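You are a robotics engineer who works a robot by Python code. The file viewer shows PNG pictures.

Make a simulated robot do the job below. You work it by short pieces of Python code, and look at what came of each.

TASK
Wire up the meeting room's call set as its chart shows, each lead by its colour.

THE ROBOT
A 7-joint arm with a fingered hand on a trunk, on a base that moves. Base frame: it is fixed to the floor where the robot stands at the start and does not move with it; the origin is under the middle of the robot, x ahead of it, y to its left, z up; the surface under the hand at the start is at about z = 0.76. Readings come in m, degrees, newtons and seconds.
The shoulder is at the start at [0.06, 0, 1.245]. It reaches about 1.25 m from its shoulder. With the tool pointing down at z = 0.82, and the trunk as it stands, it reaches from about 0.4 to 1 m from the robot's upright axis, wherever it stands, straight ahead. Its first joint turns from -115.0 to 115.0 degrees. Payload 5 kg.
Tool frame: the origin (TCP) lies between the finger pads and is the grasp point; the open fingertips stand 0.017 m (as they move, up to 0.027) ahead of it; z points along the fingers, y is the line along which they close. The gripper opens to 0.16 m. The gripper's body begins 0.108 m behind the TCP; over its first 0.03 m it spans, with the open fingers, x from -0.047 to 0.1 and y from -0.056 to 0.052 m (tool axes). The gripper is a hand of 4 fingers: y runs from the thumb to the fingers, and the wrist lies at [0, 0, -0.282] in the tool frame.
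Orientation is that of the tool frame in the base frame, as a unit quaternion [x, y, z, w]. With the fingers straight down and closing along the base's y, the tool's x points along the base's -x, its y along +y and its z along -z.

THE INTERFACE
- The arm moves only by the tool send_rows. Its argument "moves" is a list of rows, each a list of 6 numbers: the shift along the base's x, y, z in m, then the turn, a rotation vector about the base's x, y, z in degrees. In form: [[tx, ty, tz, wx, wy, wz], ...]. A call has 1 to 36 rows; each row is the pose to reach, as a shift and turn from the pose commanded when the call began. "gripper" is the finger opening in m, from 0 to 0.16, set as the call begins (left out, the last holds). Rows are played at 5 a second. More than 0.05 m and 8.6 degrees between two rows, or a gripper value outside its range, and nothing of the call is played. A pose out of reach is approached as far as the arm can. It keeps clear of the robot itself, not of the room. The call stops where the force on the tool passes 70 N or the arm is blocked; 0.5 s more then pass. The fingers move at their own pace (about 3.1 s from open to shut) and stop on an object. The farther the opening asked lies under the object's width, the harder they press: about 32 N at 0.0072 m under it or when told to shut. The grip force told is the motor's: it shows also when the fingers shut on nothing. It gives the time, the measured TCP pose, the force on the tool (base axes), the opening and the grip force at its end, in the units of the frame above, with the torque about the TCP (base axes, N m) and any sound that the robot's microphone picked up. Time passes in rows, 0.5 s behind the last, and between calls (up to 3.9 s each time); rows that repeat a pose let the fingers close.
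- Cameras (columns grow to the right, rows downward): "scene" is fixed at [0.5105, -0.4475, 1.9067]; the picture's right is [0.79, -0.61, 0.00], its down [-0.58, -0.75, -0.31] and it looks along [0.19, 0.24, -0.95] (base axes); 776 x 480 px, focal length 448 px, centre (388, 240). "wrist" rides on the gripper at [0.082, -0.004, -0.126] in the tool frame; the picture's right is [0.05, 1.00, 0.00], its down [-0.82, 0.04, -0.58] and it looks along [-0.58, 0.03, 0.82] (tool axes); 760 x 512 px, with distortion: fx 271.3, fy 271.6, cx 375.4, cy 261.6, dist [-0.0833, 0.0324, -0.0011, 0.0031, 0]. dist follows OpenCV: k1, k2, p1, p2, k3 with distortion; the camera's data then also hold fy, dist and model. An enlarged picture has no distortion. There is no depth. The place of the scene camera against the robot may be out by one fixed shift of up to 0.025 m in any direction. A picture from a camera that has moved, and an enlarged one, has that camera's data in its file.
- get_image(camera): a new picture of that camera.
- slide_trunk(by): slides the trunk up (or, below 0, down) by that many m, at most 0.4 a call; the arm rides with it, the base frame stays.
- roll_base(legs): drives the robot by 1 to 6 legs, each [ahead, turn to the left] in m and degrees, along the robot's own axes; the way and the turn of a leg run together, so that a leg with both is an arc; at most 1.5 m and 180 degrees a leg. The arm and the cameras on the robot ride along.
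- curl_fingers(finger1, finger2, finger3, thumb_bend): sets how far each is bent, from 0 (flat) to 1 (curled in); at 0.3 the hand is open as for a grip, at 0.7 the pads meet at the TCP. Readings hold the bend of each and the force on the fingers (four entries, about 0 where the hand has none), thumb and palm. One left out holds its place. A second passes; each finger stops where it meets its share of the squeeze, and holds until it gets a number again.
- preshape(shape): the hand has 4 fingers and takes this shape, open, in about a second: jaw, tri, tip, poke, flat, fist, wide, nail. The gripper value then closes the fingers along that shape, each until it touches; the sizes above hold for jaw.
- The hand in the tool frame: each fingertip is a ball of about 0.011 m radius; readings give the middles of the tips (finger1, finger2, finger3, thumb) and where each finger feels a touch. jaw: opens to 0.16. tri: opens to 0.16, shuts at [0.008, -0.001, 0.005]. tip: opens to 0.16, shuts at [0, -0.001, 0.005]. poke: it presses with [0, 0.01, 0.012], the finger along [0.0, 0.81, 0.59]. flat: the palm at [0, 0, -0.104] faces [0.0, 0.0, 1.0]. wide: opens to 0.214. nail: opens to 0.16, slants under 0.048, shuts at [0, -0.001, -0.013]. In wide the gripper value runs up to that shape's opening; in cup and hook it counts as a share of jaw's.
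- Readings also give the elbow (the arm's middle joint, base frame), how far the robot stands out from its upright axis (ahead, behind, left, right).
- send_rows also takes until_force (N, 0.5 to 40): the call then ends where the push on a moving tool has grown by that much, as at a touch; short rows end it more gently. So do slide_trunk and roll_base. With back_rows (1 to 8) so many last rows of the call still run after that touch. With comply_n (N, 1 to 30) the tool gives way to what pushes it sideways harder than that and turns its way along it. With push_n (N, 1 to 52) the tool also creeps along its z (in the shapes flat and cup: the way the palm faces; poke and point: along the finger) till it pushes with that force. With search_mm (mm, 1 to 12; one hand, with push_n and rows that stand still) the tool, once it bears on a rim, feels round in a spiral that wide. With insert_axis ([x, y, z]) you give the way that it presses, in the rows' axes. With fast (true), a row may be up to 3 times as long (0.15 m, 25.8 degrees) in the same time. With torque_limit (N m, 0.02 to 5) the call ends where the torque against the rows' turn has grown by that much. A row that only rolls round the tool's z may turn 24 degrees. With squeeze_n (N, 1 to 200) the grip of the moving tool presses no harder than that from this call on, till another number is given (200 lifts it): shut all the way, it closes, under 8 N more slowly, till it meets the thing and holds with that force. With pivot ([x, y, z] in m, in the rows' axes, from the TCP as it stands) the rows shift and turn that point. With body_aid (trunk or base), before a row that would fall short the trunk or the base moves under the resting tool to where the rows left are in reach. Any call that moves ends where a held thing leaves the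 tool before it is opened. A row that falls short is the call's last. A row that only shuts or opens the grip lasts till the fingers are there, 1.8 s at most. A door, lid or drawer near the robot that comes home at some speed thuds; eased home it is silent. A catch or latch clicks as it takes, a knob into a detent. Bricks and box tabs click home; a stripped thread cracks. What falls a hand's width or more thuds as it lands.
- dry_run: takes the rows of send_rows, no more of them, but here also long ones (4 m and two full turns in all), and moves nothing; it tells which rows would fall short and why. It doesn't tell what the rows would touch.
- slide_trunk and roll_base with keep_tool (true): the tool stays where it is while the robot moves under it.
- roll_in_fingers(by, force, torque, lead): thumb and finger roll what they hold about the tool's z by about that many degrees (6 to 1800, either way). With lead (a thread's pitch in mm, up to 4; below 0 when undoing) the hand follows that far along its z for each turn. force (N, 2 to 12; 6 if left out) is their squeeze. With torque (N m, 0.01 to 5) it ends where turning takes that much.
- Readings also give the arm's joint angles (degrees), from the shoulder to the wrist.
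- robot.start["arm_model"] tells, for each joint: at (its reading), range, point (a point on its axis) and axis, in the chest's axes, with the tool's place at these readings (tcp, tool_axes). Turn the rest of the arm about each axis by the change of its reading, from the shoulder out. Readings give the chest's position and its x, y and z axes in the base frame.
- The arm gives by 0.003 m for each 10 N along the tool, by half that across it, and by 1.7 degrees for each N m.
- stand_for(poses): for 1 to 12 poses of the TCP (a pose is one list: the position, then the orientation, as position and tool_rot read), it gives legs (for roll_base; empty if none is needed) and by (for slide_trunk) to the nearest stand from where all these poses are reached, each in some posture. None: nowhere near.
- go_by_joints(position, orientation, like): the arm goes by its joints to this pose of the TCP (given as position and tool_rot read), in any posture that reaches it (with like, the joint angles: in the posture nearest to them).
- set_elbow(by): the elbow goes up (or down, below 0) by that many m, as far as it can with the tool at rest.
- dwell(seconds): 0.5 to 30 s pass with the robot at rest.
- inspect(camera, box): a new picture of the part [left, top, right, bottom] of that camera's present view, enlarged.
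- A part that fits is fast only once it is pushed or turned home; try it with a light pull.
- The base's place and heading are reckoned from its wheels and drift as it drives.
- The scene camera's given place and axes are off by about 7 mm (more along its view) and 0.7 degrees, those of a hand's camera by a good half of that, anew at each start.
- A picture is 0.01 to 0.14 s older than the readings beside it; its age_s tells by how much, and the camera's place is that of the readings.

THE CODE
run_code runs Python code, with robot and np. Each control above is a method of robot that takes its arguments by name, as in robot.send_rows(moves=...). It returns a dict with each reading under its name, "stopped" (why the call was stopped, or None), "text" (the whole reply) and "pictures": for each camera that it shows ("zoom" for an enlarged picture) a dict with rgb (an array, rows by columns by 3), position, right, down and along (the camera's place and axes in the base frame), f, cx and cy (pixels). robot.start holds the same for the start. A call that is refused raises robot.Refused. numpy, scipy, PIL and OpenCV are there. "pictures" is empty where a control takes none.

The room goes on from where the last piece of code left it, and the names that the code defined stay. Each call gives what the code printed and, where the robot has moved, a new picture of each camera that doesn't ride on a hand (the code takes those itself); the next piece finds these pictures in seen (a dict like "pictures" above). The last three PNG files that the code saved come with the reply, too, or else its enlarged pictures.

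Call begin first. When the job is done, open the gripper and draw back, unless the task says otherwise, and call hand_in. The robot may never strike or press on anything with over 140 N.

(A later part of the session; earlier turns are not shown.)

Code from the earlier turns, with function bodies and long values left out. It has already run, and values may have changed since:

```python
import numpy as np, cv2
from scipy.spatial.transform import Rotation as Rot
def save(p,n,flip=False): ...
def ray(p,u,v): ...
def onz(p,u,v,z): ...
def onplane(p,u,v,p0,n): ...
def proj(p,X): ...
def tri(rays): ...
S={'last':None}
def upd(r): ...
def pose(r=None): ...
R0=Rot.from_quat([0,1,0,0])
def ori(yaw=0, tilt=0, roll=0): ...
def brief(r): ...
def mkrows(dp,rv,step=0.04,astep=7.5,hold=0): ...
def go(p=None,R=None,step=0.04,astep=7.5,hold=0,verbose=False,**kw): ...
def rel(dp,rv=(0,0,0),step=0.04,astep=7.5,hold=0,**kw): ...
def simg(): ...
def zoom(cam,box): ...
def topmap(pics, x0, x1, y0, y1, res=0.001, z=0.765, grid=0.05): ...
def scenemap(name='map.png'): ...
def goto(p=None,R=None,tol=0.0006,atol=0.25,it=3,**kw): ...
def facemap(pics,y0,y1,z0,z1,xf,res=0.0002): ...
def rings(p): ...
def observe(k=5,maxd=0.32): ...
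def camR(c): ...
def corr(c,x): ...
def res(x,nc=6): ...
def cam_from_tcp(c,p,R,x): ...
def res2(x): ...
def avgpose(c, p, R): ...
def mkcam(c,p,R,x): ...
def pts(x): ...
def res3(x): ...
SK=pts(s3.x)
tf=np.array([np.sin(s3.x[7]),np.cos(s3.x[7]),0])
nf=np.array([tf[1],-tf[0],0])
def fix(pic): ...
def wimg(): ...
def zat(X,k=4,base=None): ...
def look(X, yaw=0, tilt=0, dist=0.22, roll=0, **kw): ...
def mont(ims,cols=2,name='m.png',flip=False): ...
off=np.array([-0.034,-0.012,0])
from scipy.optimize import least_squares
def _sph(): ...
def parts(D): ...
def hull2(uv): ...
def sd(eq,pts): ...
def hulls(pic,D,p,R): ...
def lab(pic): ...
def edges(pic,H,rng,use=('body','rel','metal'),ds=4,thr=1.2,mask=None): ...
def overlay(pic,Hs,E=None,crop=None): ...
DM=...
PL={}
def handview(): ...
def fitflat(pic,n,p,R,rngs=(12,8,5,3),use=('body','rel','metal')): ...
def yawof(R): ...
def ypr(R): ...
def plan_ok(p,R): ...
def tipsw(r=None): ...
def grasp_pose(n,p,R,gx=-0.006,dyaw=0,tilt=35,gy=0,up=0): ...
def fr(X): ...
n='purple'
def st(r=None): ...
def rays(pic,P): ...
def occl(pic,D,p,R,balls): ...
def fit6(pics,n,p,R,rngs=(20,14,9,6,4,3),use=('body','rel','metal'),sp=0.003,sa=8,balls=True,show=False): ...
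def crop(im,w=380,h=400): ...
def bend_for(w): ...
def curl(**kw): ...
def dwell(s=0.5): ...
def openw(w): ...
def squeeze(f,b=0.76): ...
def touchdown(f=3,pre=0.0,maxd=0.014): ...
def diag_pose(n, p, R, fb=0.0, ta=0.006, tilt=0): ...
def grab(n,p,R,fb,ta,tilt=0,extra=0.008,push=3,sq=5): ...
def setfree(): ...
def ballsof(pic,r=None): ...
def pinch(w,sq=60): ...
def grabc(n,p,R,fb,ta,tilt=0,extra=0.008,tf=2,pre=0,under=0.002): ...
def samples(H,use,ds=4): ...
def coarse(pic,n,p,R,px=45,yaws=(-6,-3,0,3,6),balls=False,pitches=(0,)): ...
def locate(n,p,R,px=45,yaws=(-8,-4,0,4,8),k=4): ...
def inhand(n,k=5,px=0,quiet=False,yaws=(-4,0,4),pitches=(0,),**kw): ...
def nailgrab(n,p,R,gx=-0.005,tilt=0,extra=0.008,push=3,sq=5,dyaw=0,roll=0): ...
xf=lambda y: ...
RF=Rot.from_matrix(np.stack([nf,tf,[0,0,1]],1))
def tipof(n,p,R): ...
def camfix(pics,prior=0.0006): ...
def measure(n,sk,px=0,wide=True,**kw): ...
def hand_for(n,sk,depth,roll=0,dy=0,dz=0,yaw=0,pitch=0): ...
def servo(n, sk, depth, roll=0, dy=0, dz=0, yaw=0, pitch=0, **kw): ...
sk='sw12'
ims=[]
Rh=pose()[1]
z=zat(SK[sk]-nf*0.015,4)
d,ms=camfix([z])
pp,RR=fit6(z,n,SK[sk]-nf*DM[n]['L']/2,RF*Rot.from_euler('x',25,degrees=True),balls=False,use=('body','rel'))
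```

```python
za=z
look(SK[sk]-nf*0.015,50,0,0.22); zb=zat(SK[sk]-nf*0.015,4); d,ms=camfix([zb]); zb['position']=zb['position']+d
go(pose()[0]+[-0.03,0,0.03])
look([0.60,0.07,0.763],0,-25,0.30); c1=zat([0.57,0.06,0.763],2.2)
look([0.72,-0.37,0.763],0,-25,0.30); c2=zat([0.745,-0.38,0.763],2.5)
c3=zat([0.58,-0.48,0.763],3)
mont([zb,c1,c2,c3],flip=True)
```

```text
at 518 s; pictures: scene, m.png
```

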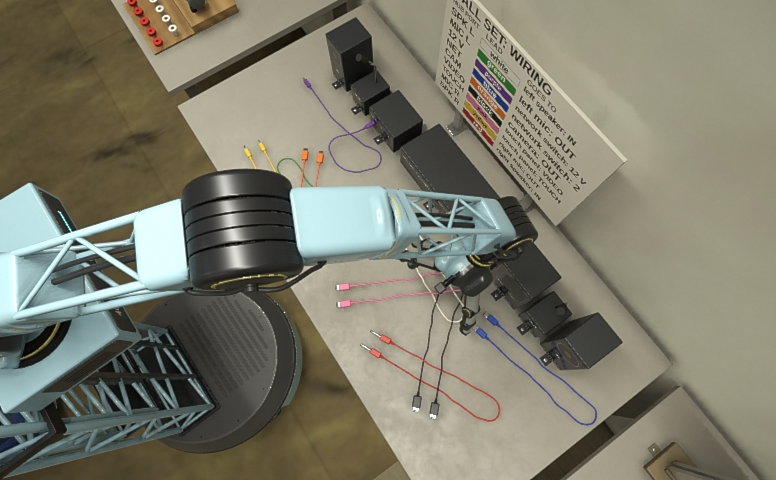

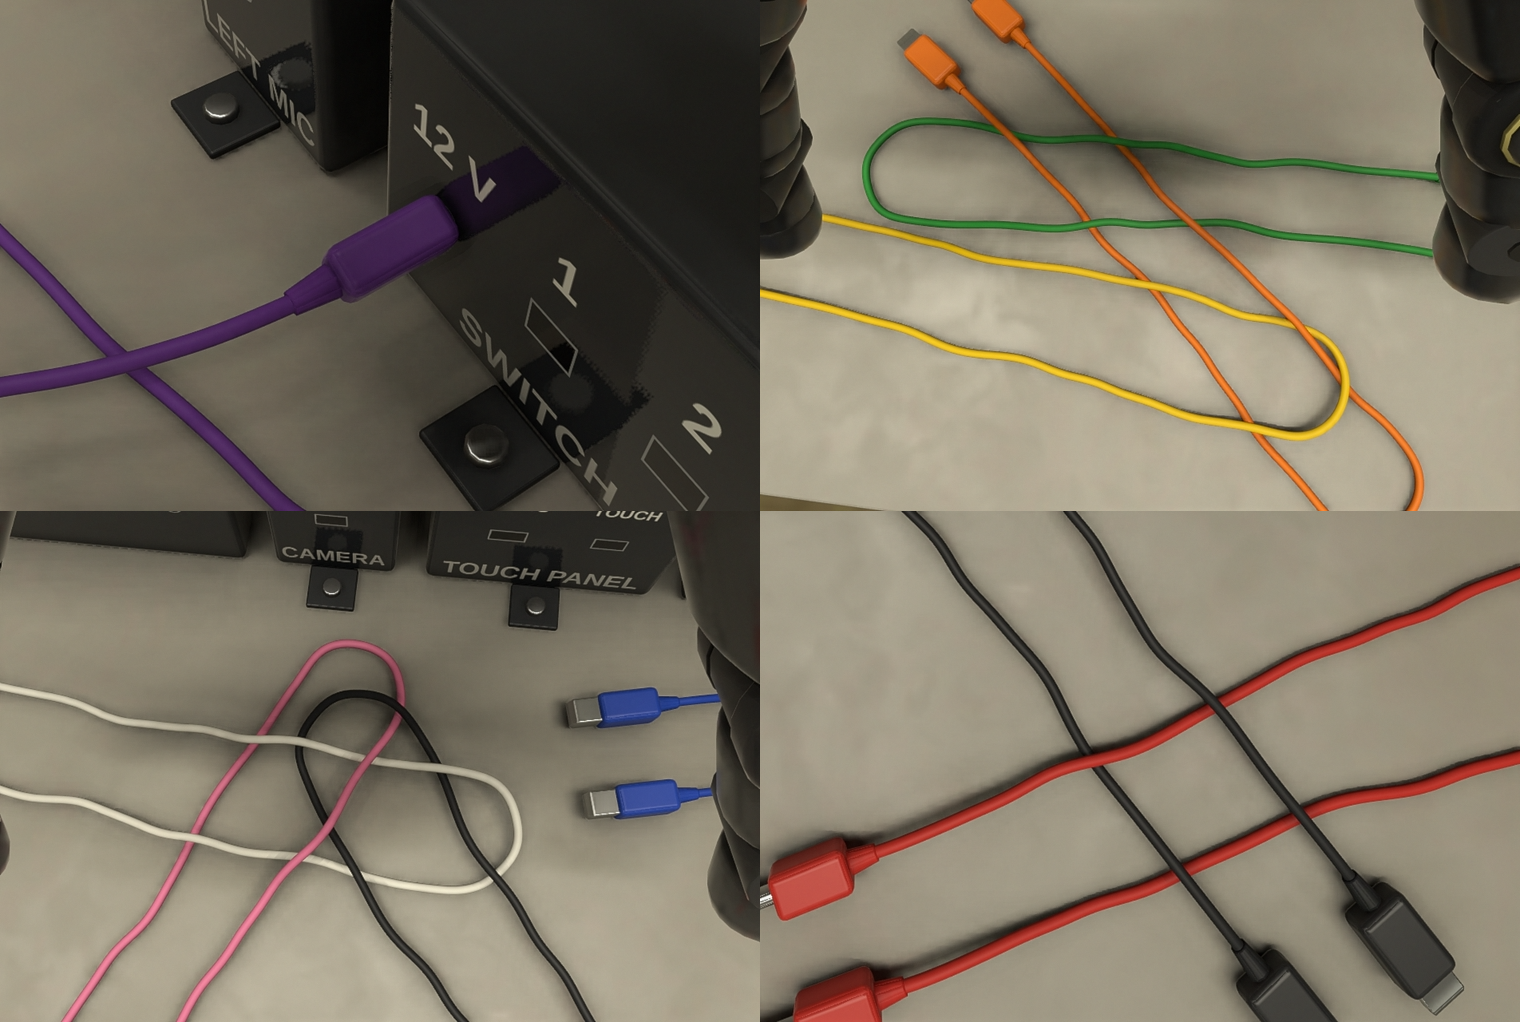

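```python
n='purple'; D=DM[n]; keys=['L','W','H','r','rl','r0','r1']
x=np.r_[0,0,0,0,0,np.radians(25)*0.02,[D[k] for k in keys]]; xi=x.copy()
def unp(x):
    d={**D,**dict(zip(keys,x[6:]))}; Rr=RF*Rot.from_euler('ZYX',x[3:6]/0.02)
    return d,SK['sw12']+RF.apply(x[:3])-Rr.apply([d['L']/2,0,0]),Rr
for rng in (10,6,4,3):
    E=[edges(pic,hulls(pic,*unp(x)),rng,('body','rel')) for pic in (za,zb)]
    def f(x):
        o=[]
        for pic,e in zip((za,zb),E):
            H=hulls(pic,*unp(x)); o+=[sd(H[k][1],e[k]) for k in e]
        return np.concatenate(o+[(x[6:]-xi[6:])/0.001,x[:3]/0.001])
    x=least_squares(f,x,loss='cauchy',f_scale=max(0.7,rng/4),x_scale=0.001,max_nfev=20).x
print(x[:3]*1000,np.degrees(x[3:6]/0.02),dict(zip(keys,(x[6:]*1000).round(2))),ms)
mont([crop(overlay(pic,[hulls(pic,*unp(x))],[e])) for pic,e in zip((za,zb),E)],flip=True)
```

```text
[ 1.9574 -0.0663  0.2587] [-1.2566 -3.0106 26.3389] {'L': np.float64(30.11), 'W': np.float64(11.78), 'H': np.float64(11.2), 'r': np.float64(2.72), 'rl': np.float64(12.73), 'r0': np.float64(3.72), 'r1': np.float64(1.93)} []
at 518 s; pictures: m.png
```

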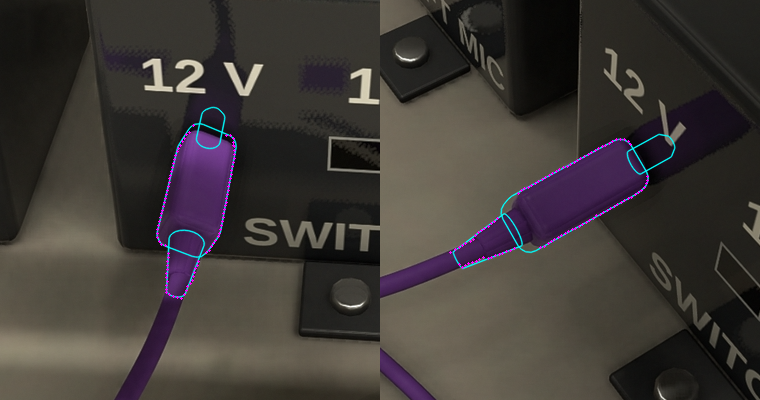

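```python
for k in DM:
    for q in ('L','W','H','ml','rl','r'): DM[k][q]*=1.01
ZT=0.761
src='''
def curhtr():
    p,R=pose(); a=(R*R0.inv()).as_euler('ZXY',degrees=True); h=a[0]
    az=np.degrees(np.arctan2(p[1],p[0]-0.06)); est=az-(S['last']['joint angles'][6]+80)
    h+=360*np.round((est-h)/360)
    return p,h,-a[2],a[1]
def path(wps,step=0.03,astep=7,hold=1,**kw):
    # wps: (pos, heading (unwrapped), tilt, roll)
    p,h,t,ro=curhtr(); cur=np.r_[p,h,t,ro]; L=[]
    for w in wps:
        nx=np.r_[np.array(w[0],float),w[1],w[2] if len(w)>2 else 0,w[3] if len(w)>3 else 0]; d=nx-cur
        k=int(max(1,np.ceil(np.linalg.norm(d[:3])/step),np.ceil((np.abs(d[3:]).sum()*0.5+np.linalg.norm(d[3:])*0.5)/astep)))
        L+=[cur+d*(i+1)/k for i in range(k)]; cur=nx
    L+=[L[-1]]*hold
    p0,Ra=pose()
    for i in range(0,len(L),18):
        ch=L[i:i+18]
        rows=[list(map(float,np.r_[c[:3]-p0,(ori(*c[3:])*Ra.inv()).as_rotvec(degrees=True)])) for c in ch]
        r=upd(robot.send_rows(moves=rows,**kw)); kw.pop('gripper',None)
        if r['stopped']: print('STOPPED',r['stopped']); return r
        p0,Ra=ch[-1][:3],ori(*ch[-1][3:])
    e=np.linalg.norm(pose()[0]-p0)
    if e>0.006: print('off by',e)
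    return r
def st(r=None,touch=False):
    r=r or S['last']
    print('t',r['time'],'p',np.array(r['position']),'F',r.get('mean force',r['contact_force']),'w',r['gripper_width'],'ff',r['finger forces'],r.get('touch') if touch else '',('STOP '+r['stopped'][:60]) if r['stopped'] else '', r.get('heard',''))
def shape(s,w):
    upd(robot.preshape(shape=s)); return rel([0,0,0],gripper=w,squeeze_n=20,hold=3)
def tipgrab(n,p,R,gx=-0.003,sq=10,flip=False):
    Rh=ori(yawof(R)+(180 if flip else 0),0); t=p+R.apply([gx,0,0])-Rh.apply([0,-0.001,0]); t[2]=ZT+0.0187
    goto(t+[0,0,0.006],Rh,it=1,gripper=float(DM[n]['W']+0.006),step=0.015,hold=1)
    r=touchdown(2.5); st()
    p1,R1=pose(); S['ih']=(R1.inv().apply(p-p1)+[0,0,-0.001],R1.inv()*R)
    r=rel([0,0,0],gripper=0.0,squeeze_n=5,push_n=4,hold=6); st(touch=True)
    r=rel([0,0,0.006],step=0.003); r=rel([0,0,0],gripper=0.0,squeeze_n=sq,hold=2); curl(finger1=0,finger3=0); st(touch=True)
    return r
def setdown(n,w=None):
    pp,RR=inhand(n,quiet=True); dz=pp[2]-(ZT+DM[n]['H']/2)
    if dz>0.008: rel([0,0,-(dz-0.006)],step=0.01)
    r=touchdown(1.8,maxd=0.014); st(); pp,RR=inhand(n,quiet=True)
    rel([0,0,0.0005],gripper=w or float(DM[n]['W']+0.008),hold=2); rel([0,0,0.03],step=0.01,hold=1)
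    return pp,RR
'''
open('h18.py','w').write(src); exec(src)
print(curhtr())
shape('tip',0.024)
n='pink'; p,R=PL[n][1]
r=path([([0.60,-0.28,0.90],-90,0),([p[0],p[1],0.88],-210,0),([p[0],p[1],0.81],-210,0)]); st(); print(r['joint angles'])
p,R=locate(n,p,R); ims=[crop(S['lov'])]
tipgrab(n,p,R); inhand(n,px=30); ims.append(crop(S['ov'][0]))
mont(ims,flip=True)
```

```text
(array([ 0.6832, -0.3751,  0.9172]), np.float64(0.06237876804801792), np.float64(-24.93326177310331), np.float64(0.24836890286599833))
t 532.0 p [ 0.5125 -0.2364  0.8081] F [0.05, 0.27, -0.06] w 0.0234 ff [0.1, 0.0, 0.1, 0.1, 0.0, 0.0]   
[12.9, 52.1, -16.5, 123.0, 66.3, 14.0, 31.4]
located [ 0.5088 -0.2363  0.7669] 150.3
t 536.2 p [ 0.5089 -0.2373  0.779 ] F [0.1, 0.6, 0.9] w 0.0233 ff [0.0, 0.0, 0.1, 0.0, 0.7, 0.0]  STOP stopped in row 9: the force on the tool changed by as much a 
t 538.9 p [ 0.5092 -0.2368  0.7788] F [0.23, 0.04, 3.74] w 0.0131 ff [0.2, 5.2, 0.0, 0.0, 8.1, 0.0] [None, [0.0004, 0.008, 0.0071], None, [0.0008, -0.0142, 0.0114]]  
t 541.5 p [ 0.5083 -0.2385  0.7825] F [0.14, -0.09, -0.04] w 0.1195 ff [0.0, 9.0, 0.0, 0.0, 8.5, 0.0] [None, [0.0, 0.0078, 0.006], None, [0.0, -0.0088, 0.0069]]  
in hand [-1.5 -0.3 12.5] rel [0.2 1.9 1.6] world [ 0.5076 -0.2367  0.7706] [150.5   1.6   1.7] q 142 0.96
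at 542 s; pictures: scene, m.png
```

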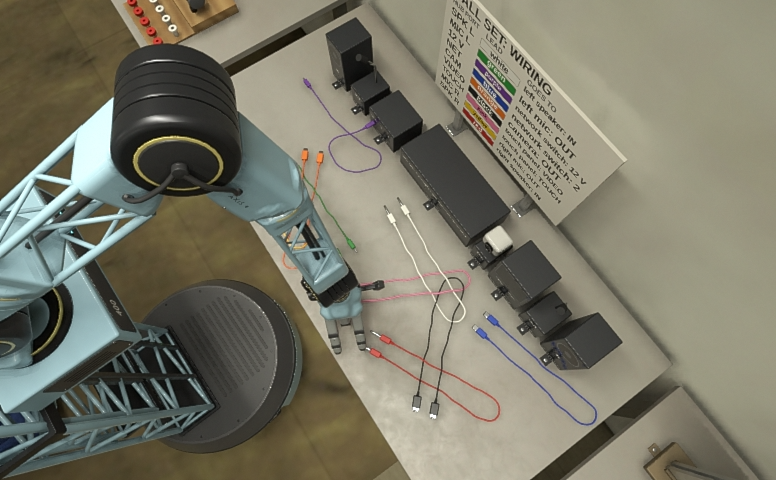

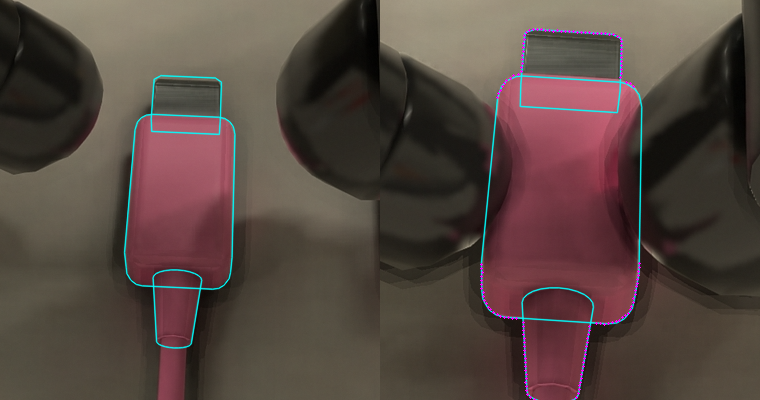

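```python
src='''
def curhtr():
    p,R=pose(); a=(R*R0.inv()).as_euler('ZXY',degrees=True); h=a[0]
    j=S['last']['joint angles']; az=np.degrees(np.arctan2(p[1],p[0]-0.06)); est=az-(j[4]+j[6]+95)
    h+=360*np.round((est-h)/360)
    return p,h,-a[2],a[1]
def smap(x0=0.40,x1=0.92,y0=-0.88,y1=0.50,name='map.png',res=0.0011):
    pics=[simg()]
    for b in ([170,40,430,200],[190,160,450,320],[400,160,660,320],[290,260,550,420],[440,260,700,420],[350,320,610,480]):
        pics.append(zoom('scene',b))
    for p in pics: p['position']=p['position']+off
    m=topmap(pics,x0,x1,y0,y1,res=res); save(m,name)
'''
open('h19.py','w').write(src); exec(src)
print(curhtr())
H=np.array([0.768,-0.388])
def arc(H,r,a,z,hd=None): return ([H[0]+r*np.cos(np.radians(a)),H[1]+r*np.sin(np.radians(a)),z],a if hd is None else hd,0)
r=path([arc(H,0.285,-210,0.84),arc(H,0.265,-195,0.88),arc(H,0.265,-170,0.88),arc(H,0.265,-145,0.88),arc(H,0.27,-120,0.87,-130),arc(H,0.28,-100,0.84,-125)],step=0.015,astep=5); st(); print(r['joint angles'])
inhand(n,px=20); print(plan_ok([0.75,-0.675,0.79],ori(-125,0)))
smap(y1=0.1,res=0.0008)
```

```text
(array([ 0.5083, -0.2385,  0.7825]), np.float64(-209.76681586021164), np.float64(0.22136794117300884), np.float64(0.05883288453577645))
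t 551.6 p [ 0.7201 -0.6644  0.8406] F [-1.2, -1.9, -1.0] w 0.1249 ff [2.0, 8.4, 0.0, 0.0, 7.9, 0.0]   
[40.4, 83.7, -18.6, 32.1, 20.7, 66.2, -15.9]
in hand [-2.  -0.2 13.2] rel [0.3 0.9 2.9] world [ 0.7187 -0.6658  0.8271] [-125.     1.3    2.8] q 141 0.95
would fall short: row 1 (row 1: the arm is stretched; short by 0.028 m and 0.0 degrees; no clear posture reaches the last pose from here; it does with the base 0.1 m ahead and 0.0 to the left and the trunk moved by -0.15; it does with the tool turned by [-17.0, -25.0, 0.0] degrees about the base axes; with body_aid the robot looks for a place from which the rows are in reach)
fingertips at the last pose, as now bent (base frame): [[0.863, -0.715, 0.799], [0.763, -0.683, 0.784], [0.831, -0.766, 0.8], [0.734, -0.663, 0.786]]
at 552 s; pictures: scene, map.png
```

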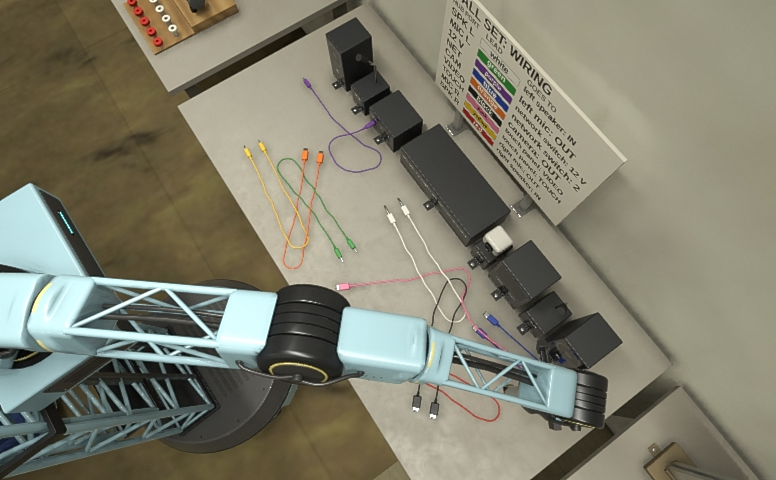

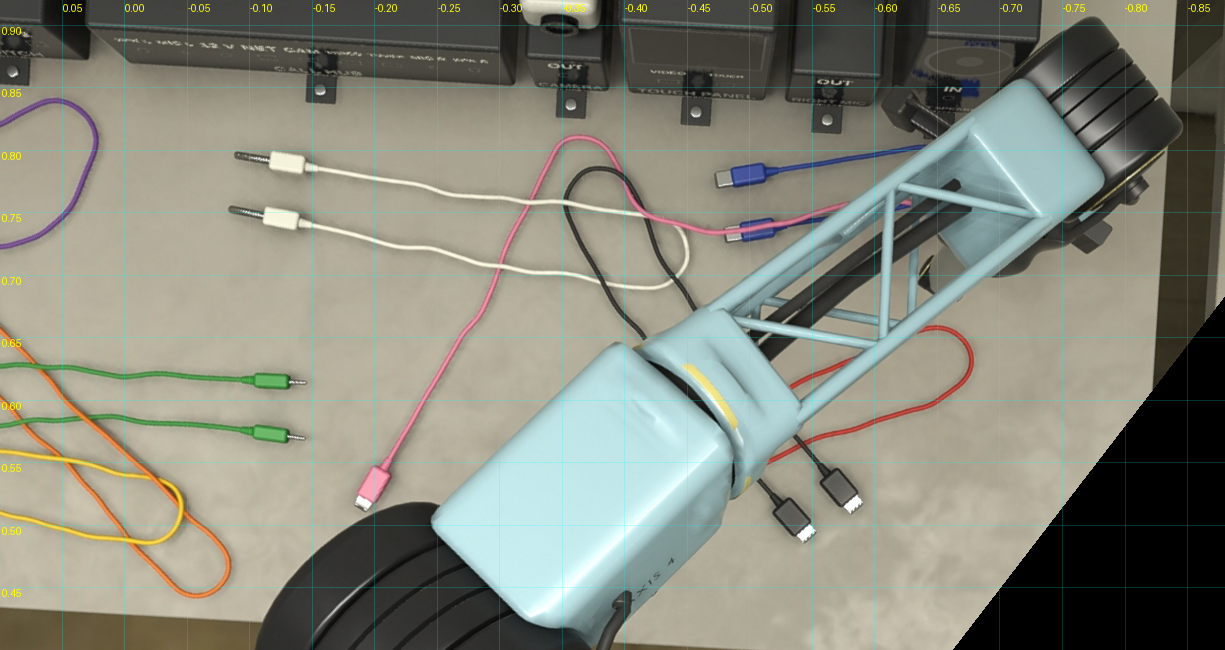

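```python
src='''
T5=float(SK['h5']@tf)
BOX={'spkL':(.322,.403,.93,0),'micL':(.222,.294,.84,0),'micLh':(.243,.273,.985,-0.005),'sw':(.082,.202,.845,0),'hub':(-.261,.047,.845,0),'cam':(-.339,-.275,.905,0),'tp':(-.470,-.344,.915,0),'micR':(-.548,-.476,.84,0),'micRh':(-.527,-.497,.985,-0.005),'spkR':(-.643,-.561,.93,0),'chart':(-.45,.25,1.35,0.125)}
def handpts(nail=False):
    P=[];N=[]
    def cap(nm,pts,r):
        for a,b in zip(pts[:-1],pts[1:]):
            for s in np.linspace(0,1,5): P.append(np.r_[np.array(a)*(1-s)+np.array(b)*s,r]); N.append(nm)
    for nm,x in (('f1',.03),('f3',-.03)): cap(nm,[(x,.035,-.115),(x,.078,-.066),(x,.106,-.035),(x,.125,-.014)],.0115)
    if nail:
        cap('f2',[(0,.035,-.115),(0,.056,-.057),(0,.036,-.021),(0,.011,-.012)],.0115); cap('th',[(0,-.04,-.112),(0,-.069,-.057),(0,-.042,-.021),(0,-.015,-.014)],.0135)
    else:
        cap('f2',[(0,.035,-.115),(0,.052,-.052),(0,.037,-.012),(0,.016,.006)],.0115); cap('th',[(0,-.04,-.112),(0,-.06,-.052),(0,-.035,-.018),(0,-.019,.004)],.0135)
    for z in (-.123,-.15):
        for x in (-.035,.035): cap('palm',[(x,-.042,z),(x,.04,z)],.015)
    cap('cam',[(.04,0,-.14),(.088,0,-.135)],.018); cap('wrist',[(0,0,-.18),(0,0,-.29)],.055)
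    return np.array(P),N
def clear(p,R,nail=False):
    P,N=handpts(nail); W=np.array(p)+R.apply(P[:,:3]); F=fr(W); F[:,1]+=T5; best=(9,)
    for k,(a,b,top,d0) in BOX.items():
        d=np.sqrt(np.maximum(d0-F[:,0],0)**2+(F[:,1]-np.clip(F[:,1],a,b))**2+np.maximum(F[:,2]-top,0)**2+(np.maximum(.92-F[:,2],0)**2 if k[-1]=='h' else 0))-P[:,3]
        i=d.argmin()
        if d[i]<best[0]: best=(round(float(d[i]),4),N[i],k)
    return best
def path(wps,step=0.03,astep=7,hold=1,minclear=0.004,**kw):
    p,h,t,ro=curhtr(); cur=np.r_[p,h,t,ro]; L=[]
    for w in wps:
        nx=np.r_[np.array(w[0],float),w[1],w[2] if len(w)>2 else 0,w[3] if len(w)>3 else 0]; d=nx-cur
        k=int(max(1,np.ceil(np.linalg.norm(d[:3])/step),np.ceil((np.abs(d[3:]).sum()*0.5+np.linalg.norm(d[3:])*0.5)/astep)))
        L+=[cur+d*(i+1)/k for i in range(k)]; cur=nx
    nail=S['last']['fingertips'][1][2]<-0.005
    c0=clear(*pose(),nail)[0]; c=min((clear(q[:3],ori(*q[3:]),nail),tuple(q.round(3))) for q in L)
    if c[0][0]<min(minclear,c0-0.001): raise RuntimeError('too near %s'%(c,))
    L+=[L[-1]]*hold
    p0,Ra=pose()
    for i in range(0,len(L),18):
        ch=L[i:i+18]
        rows=[list(map(float,np.r_[c[:3]-p0,(ori(*c[3:])*Ra.inv()).as_rotvec(degrees=True)])) for c in ch]
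        r=upd(robot.send_rows(moves=rows,**kw)); kw.pop('gripper',None)
        if r['stopped']: raise RuntimeError('STOPPED '+r['stopped'])
        p0,Ra=ch[-1][:3],ori(*ch[-1][3:])
    e=np.linalg.norm(pose()[0]-p0)
    if e>0.006: print('off by',e)
    return r
'''
open('h20.py','w').write(src); exec(src)
print(clear(*pose()))
r=path([([0.70,-0.665,0.84],-135,0),([0.695,-0.668,0.80],-140,0)],step=0.012); st(); print(clear(*pose()))
pp,RR=setdown(n); print(pp,ypr(RR)); PL['pink'][1]=(pp,RR); a=wimg()
n='white'; p,R=PL[n][0]
r=path([([0.66,-0.6,0.92],-110,0),([0.70,-0.3,0.92],0,0)])
print(clear([p[0],p[1],0.78],ori(81,0)))
smap(y1=0.1,res=0.0008)
```

```text
(-0.0012, 'f1', 'spkR')
t 553.5 p [ 0.6967 -0.6666  0.7998] F [-0.3, 0.7, 0.3] w 0.1328 ff [0.1, 8.5, 0.0, 0.0, 8.0, 0.1]   
(0.041, 'f1', 'spkR')
t 556.8 p [ 0.6959 -0.6672  0.7793] F [0.0, 0.6, 1.1] w 0.1326 ff [0.0, 9.6, 0.0, 0.0, 9.3, 0.0]  STOP stopped in row 10: the force on the tool changed by as much  
[ 0.6941 -0.6678  0.7663] [-138.8    1.5    1.7]
(-0.0016, 'th', 'hub')
at 564 s; pictures: scene, map.png
```

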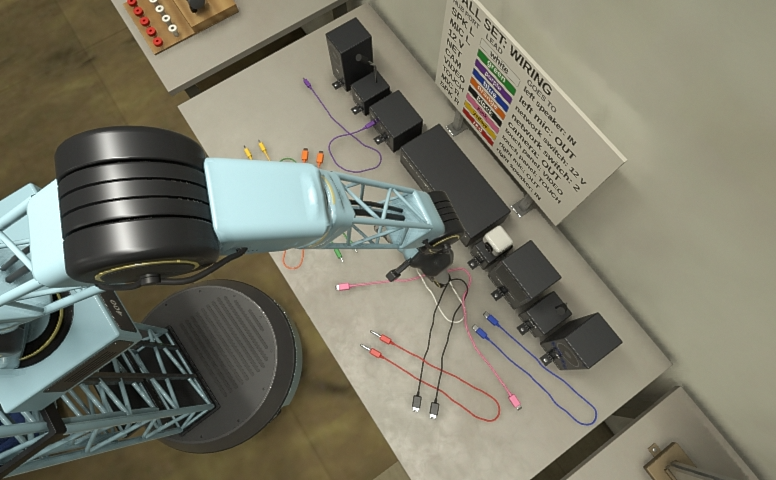

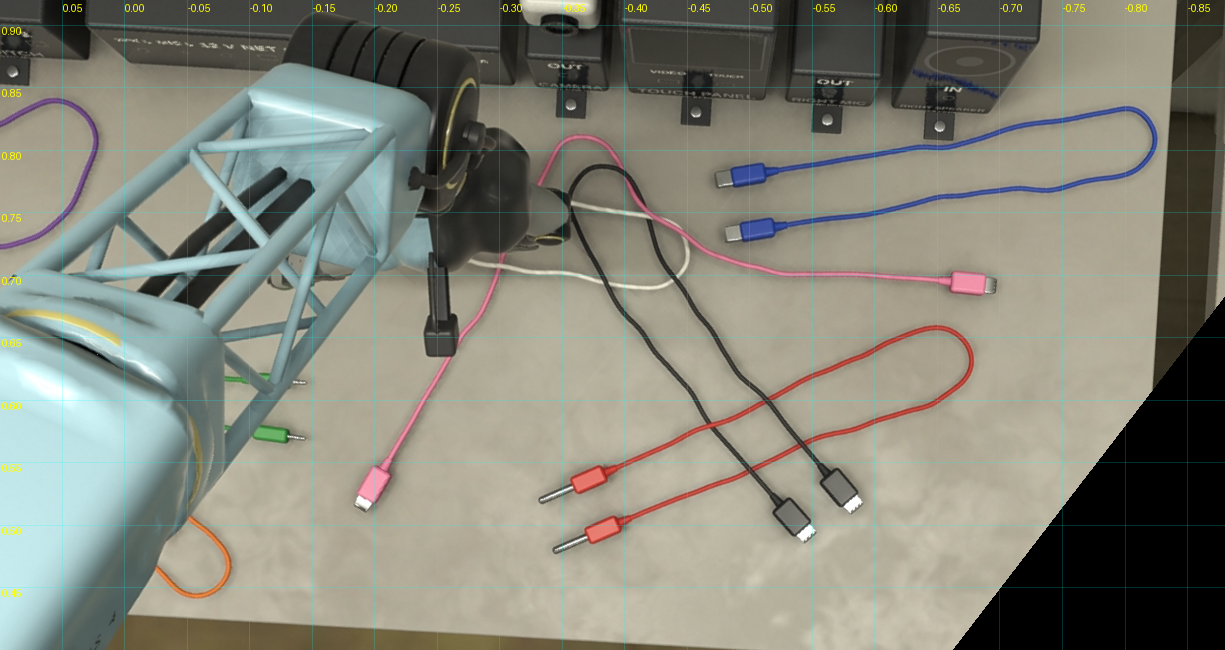

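```python
src='''
def tipgrab(n,p,R,gx=-0.003,sq=10,flip=False,roll=0,extra=0.006):
    Rh=ori(yawof(R)+(180 if flip else 0),0,roll); t=p+R.apply([gx,0,0])-Rh.apply([0,-0.001,0.005]); t[2]=ZT+0.0187+0.02*abs(np.sin(np.radians(roll)))
    c=clear(t,Rh); assert c[0]>0.002,c
    goto(t+[0,0,0.008],Rh,it=1,gripper=float(DM[n]['W']+extra),step=0.015,hold=1)
    r=touchdown(2.5,maxd=0.016); st()
    p1,R1=pose(); S['ih']=(R1.inv().apply(p-p1)+[0,0,-0.001],R1.inv()*R)
    r=rel([0,0,0],gripper=0.0,squeeze_n=5,push_n=4,hold=6); st(touch=True)
    r=rel([0,0,0.006],step=0.003); r=rel([0,0,0],gripper=0.0,squeeze_n=sq,hold=2); curl(finger1=0,finger3=0); st(touch=True)
    return r
'''
open('h21.py','w').write(src); exec(src)
r=path([([0.76,-0.16,0.88],60,0),([p[0]-0.003,p[1],0.81],81,0,-5)]); print(r['joint angles'])
p,R=locate(n,p,R); ims=[crop(S['lov'])]
tipgrab(n,p,R,roll=-5); inhand(n,px=30); ims.append(crop(S['ov'][0]))
mont(ims,flip=True)
```

```text
[26.1, 62.4, 22.6, 91.4, -41.3, 29.6, -150.5]
located [ 0.787  -0.1325  0.7684] 80.8
t 572.0 p [ 0.7874 -0.136   0.7819] F [-0.3, -0.2, 1.0] w 0.0206 ff [0.0, 0.1, 0.0, 0.0, 0.0, 0.0]  STOP stopped in row 10: the force on the tool changed by as much  
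t 574.7 p [ 0.7867 -0.1363  0.7801] F [-0.22, -0.02, 4.0] w 0.0111 ff [0.1, 5.5, 0.0, 0.0, 5.4, 0.1] [None, [0.0002, 0.007, 0.007], None, [0.0001, -0.0067, 0.0057]]  
t 577.2 p [ 0.7846 -0.1366  0.7847] F [-0.03, 0.14, -0.29] w 0.1172 ff [0.1, 9.0, 0.0, 0.0, 8.6, 0.1] [None, [0.0005, 0.0079, 0.0069], None, [0.0003, -0.0068, 0.0072]]  
in hand [-2.3  1.6 11.7] rel [0.5 1.  5.4] world [ 0.7851 -0.1337  0.7731] [80.8  1.1  0.7] q 145 0.97
at 577 s; pictures: scene, m.png
```

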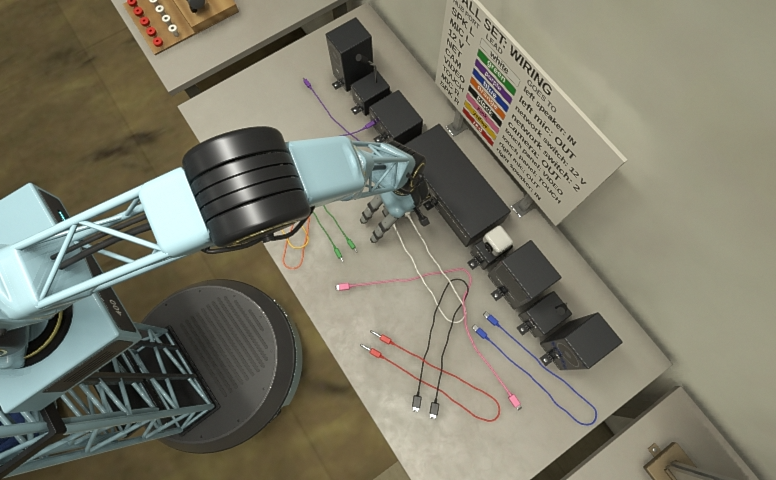

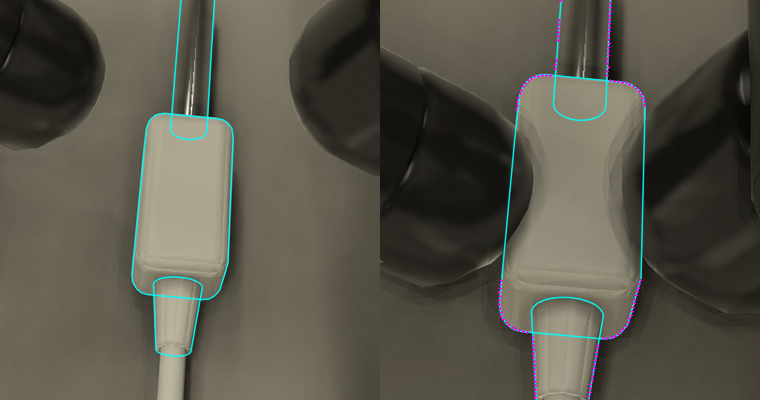

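```python
r=path([([0.765,-0.16,0.88],81,0,0),([0.71,-0.26,0.97],55,0),([0.66,-0.40,1.02],0,0)],step=0.015,astep=5); st(); a=zoom('scene',[340,220,580,430]); w1=wimg()
r=path([([0.63,-0.54,1.0],-55,0),([0.61,-0.64,0.92],-95,0)],step=0.015,astep=5); st(); inhand(n,px=20)
mont([a,w1['rgb'][::-1,::-1],zoom('scene',[340,220,580,430]),wimg()['rgb'][::-1,::-1]])
```

```text
t 583.8 p [ 0.6606 -0.3994  1.0196] F [-0.1, 0.6, 0.2] w 0.1191 ff [0.1, 8.9, 0.0, 0.0, 8.5, 0.0]   
t 589.5 p [ 0.611  -0.6397  0.9219] F [-0.4, 0.1, 0.4] w 0.1191 ff [0.0, 8.8, 0.0, 0.0, 8.4, 0.1]   
in hand [-3.   1.7 12.9] rel [ 0.2 -0.   6.4] world [ 0.6123 -0.6428  0.9084] [-94.9   0.    6.4] q 154 0.85
at 590 s; pictures: scene, m.png
```

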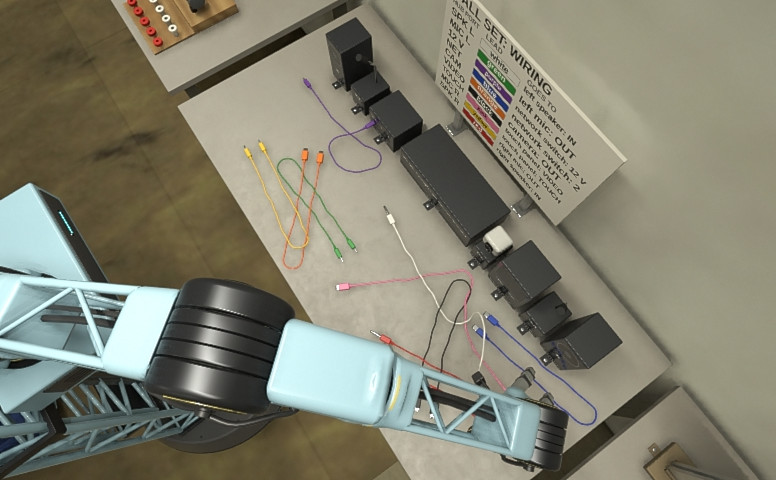

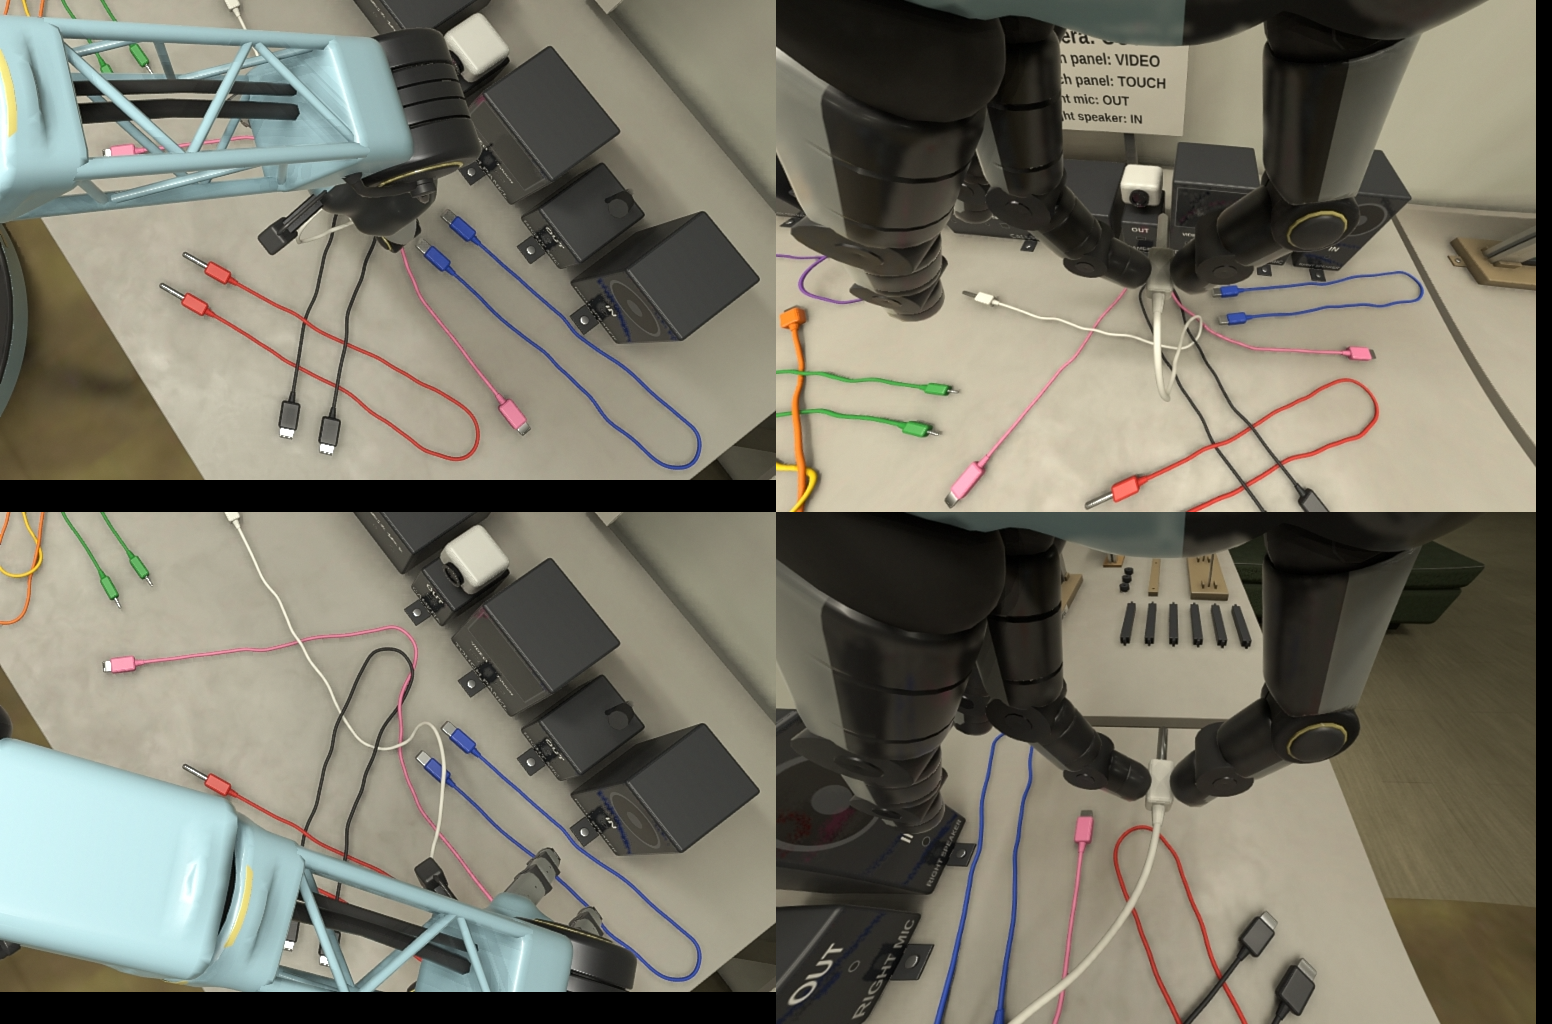

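```python
r=path([([0.655,-0.70,0.85],-105,0,-3),([0.655,-0.71,0.805],-105,0,-5)],step=0.015,astep=5); st()
pp,RR=setdown(n); print(pp,ypr(RR)); w1=wimg()
p,R=PL[n][1]
r=path([([0.64,-0.62,0.92],-90,0),([0.70,-0.2,0.92],30,0),([p[0],p[1],0.81],78,0)]); print(r['joint angles'])
p,R=locate(n,p,R); ims=[crop(S['lov'])]
tipgrab(n,p,R,sq=12); inhand(n,px=30); ims.append(crop(S['ov'][0]))
mont(ims,flip=True); smap(y1=0.1,res=0.0008)
```

```text
t 592.4 p [ 0.6551 -0.7104  0.8034] F [0.4, 0.3, -0.1] w 0.1189 ff [0.0, 8.7, 0.1, 0.0, 8.2, 0.0]   
t 596.9 p [ 0.6533 -0.7078  0.7815] F [0.9, -0.7, 0.9] w 0.1189 ff [0.0, 9.3, 0.0, 0.0, 9.2, 0.0]  STOP stopped in row 14: the force on the tool changed by as much  
[ 0.653  -0.7103  0.7692] [-104.7    1.4    1. ]
[25.2, 60.7, 20.3, 94.9, -35.4, 31.0, -151.4]
located [ 0.7411 -0.1267  0.7684] 77.1
t 612.2 p [ 0.7411 -0.128   0.7784] F [0.3, 0.7, 1.6] w 0.0201 ff [0.0, 0.0, 0.0, 0.0, 1.3, 0.0]  STOP stopped in row 11: the force on the tool changed by as much  
t 614.9 p [ 0.7409 -0.1285  0.7781] F [0.11, -0.35, 4.18] w 0.0113 ff [0.0, 5.4, 0.1, 0.0, 9.2, 0.0] [None, [0.0004, 0.0085, 0.0076], None, [-0.0004, -0.0131, 0.0114]]  
t 617.4 p [ 0.7403 -0.1283  0.7828] F [-0.06, 0.09, 0.07] w 0.1186 ff [0.0, 10.6, 0.2, 0.0, 10.7, 0.0] [None, [0.0004, 0.0076, 0.0071], None, [-0.0003, -0.0077, 0.0037]]  
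in hand [-1.8  0.8  8.8] rel [-0.5  1.5 -1.9] world [ 0.74   -0.1261  0.7744] [76.8  1.4 -2.4] q 155 0.98
at 617 s; pictures: scene, m.png, map.png
```

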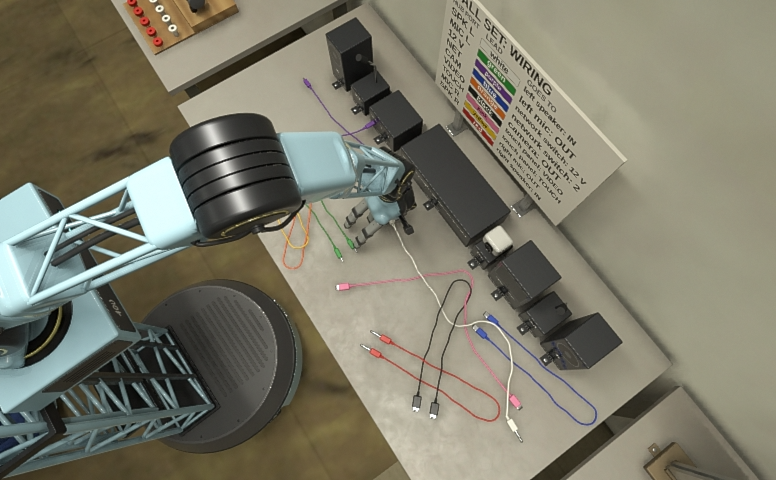

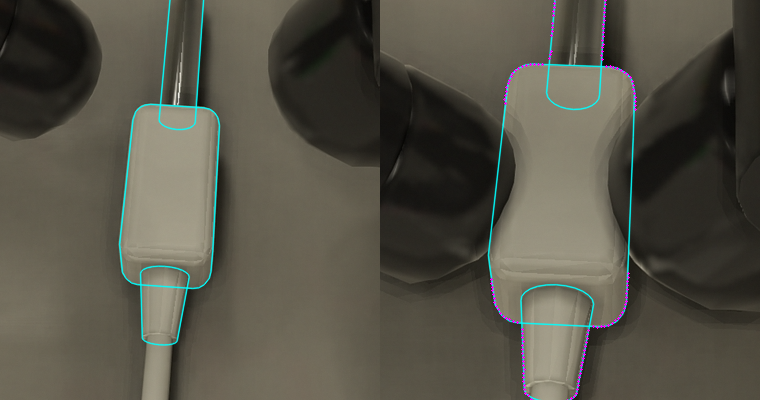

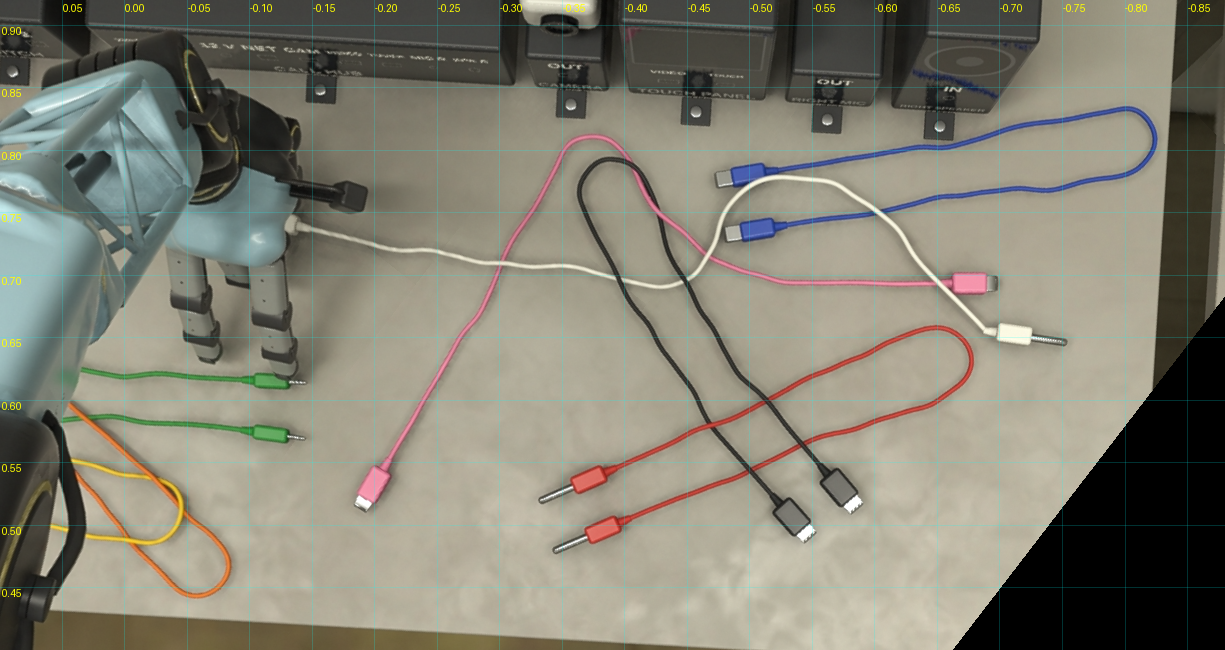

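```python
ims=[]
for y,z in ((0.10,0.83),(0.20,0.84),(0.26,0.85),(0.32,0.86)):
    r=path([([0.735,y,z],85,0)],step=0.012); st(); ims.append(zoom('scene',[380,240,560,420])['rgb'][:,130:640])
    if np.linalg.norm(r['contact_force'])>2.5: break
mont(ims,4)
```

```text
t 622.4 p [0.7344 0.1008 0.8308] F [-0.5, -0.4, -0.4] w 0.121 ff [0.0, 10.6, 0.1, 0.0, 10.8, 0.0]   
t 624.9 p [0.7348 0.1989 0.8374] F [-0.3, 0.3, -0.3] w 0.121 ff [0.0, 10.6, 0.0, 0.1, 10.6, 0.1]   
t 626.7 p [0.7348 0.2607 0.8517] F [-0.7, -0.5, -0.2] w 0.121 ff [0.0, 10.6, 0.0, 0.0, 10.6, 0.0]   
t 628.2 p [0.7366 0.3186 0.8594] F [0.2, -0.7, -0.8] w 0.121 ff [0.0, 10.6, 0.0, 0.0, 10.5, 0.0]
at 628 s; pictures: scene
```

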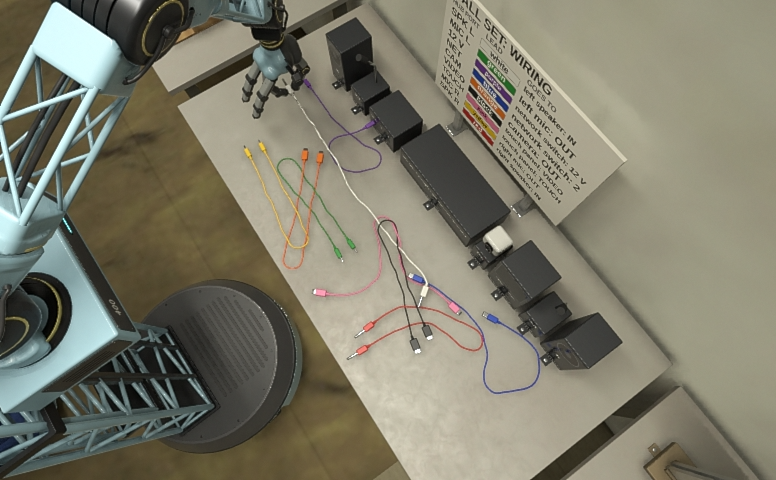

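```python
mont(ims,4,name='a.png'); smap(y1=0.1,res=0.0007)
```

```text
at 628 s; pictures: map.png
```

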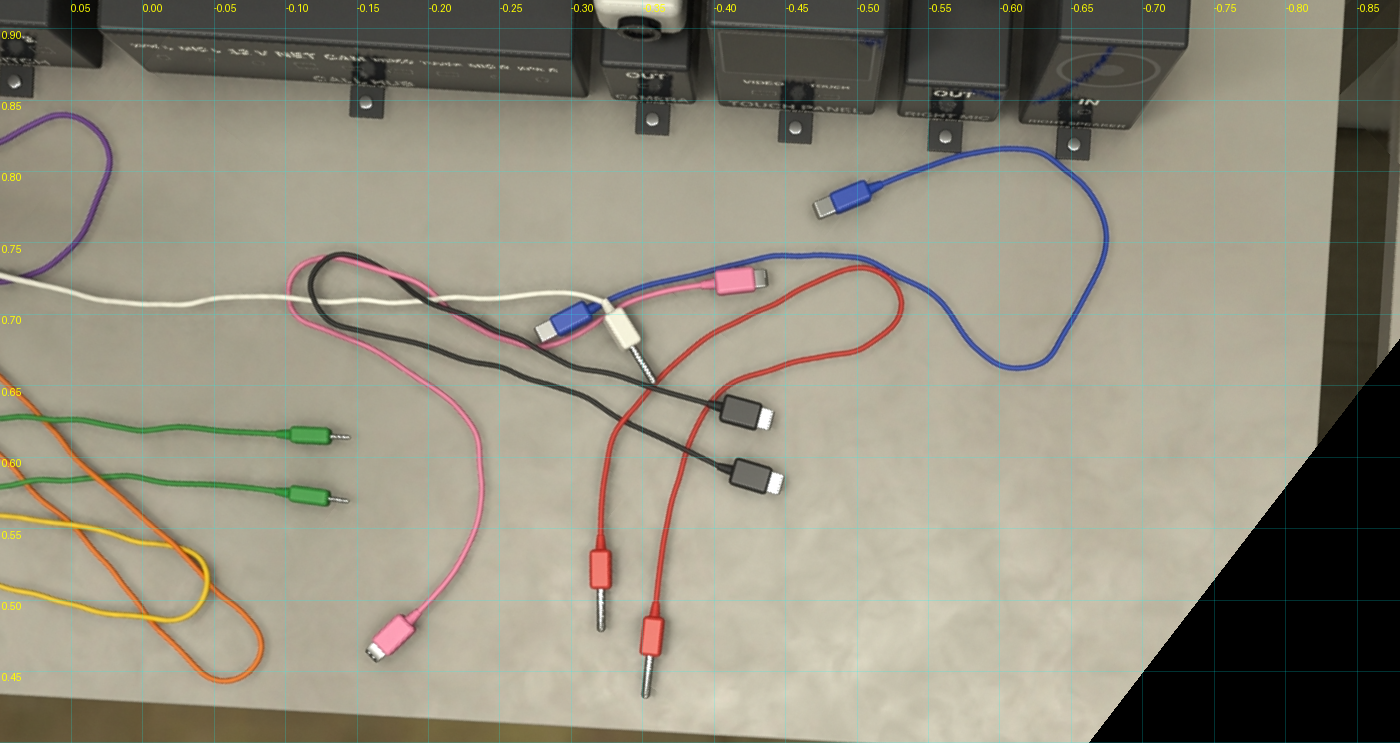

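```python
ims=[]
r=path([([0.735,0.26,0.98],80,0),([0.73,0.12,1.11],75,0),([0.73,-0.02,1.17],65,0)],step=0.015); st(); ims.append(zoom('scene',[330,170,510,350])['rgb'][:,130:640])
for y,z in ((-0.08,1.22),(-0.12,1.27)):
    r=path([([0.73,y,z],60,0)],step=0.01); st(); ims.append(zoom('scene',[330,170,510,350])['rgb'][:,130:640])
w1=zat([0.70,-0.2,0.77],2.5)
mont(ims+[w1['rgb'][::-1,::-1][:480,100:610]],4)
```

```text
t 636.1 p [ 0.7286 -0.0198  1.1714] F [1.2, -0.7, -0.4] w 0.121 ff [0.1, 10.6, 0.0, 0.0, 10.6, 0.0]   
t 638.0 p [ 0.7303 -0.08    1.2205] F [-0.8, -0.7, -0.3] w 0.121 ff [0.1, 10.7, 0.1, 0.1, 10.5, 0.0]   
t 639.8 p [ 0.7299 -0.119   1.2687] F [-0.1, -0.3, -0.9] w 0.121 ff [0.0, 10.6, 0.0, 0.1, 10.5, 0.0]
at 641 s; pictures: scene
```

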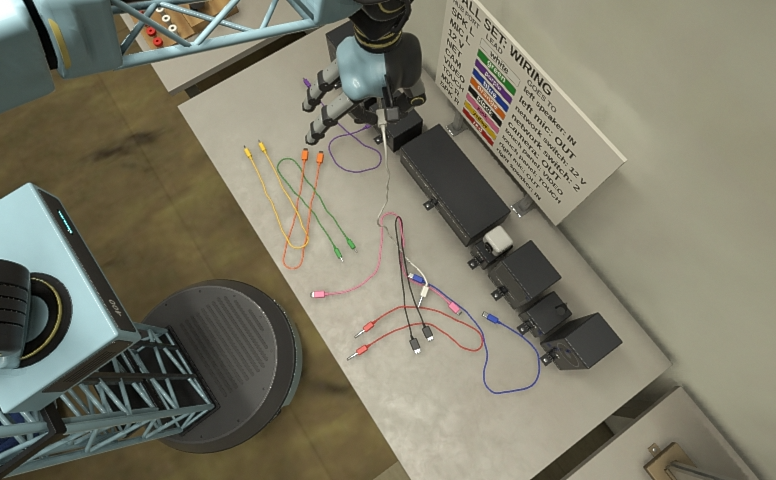

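```python
a=zoom('scene',[330,190,480,330]); b=zat([0.70,-0.2,0.77],3.5)
mont([a,b['rgb'][::-1,::-1]])
```

```text
at 641 s; pictures: m.png
```

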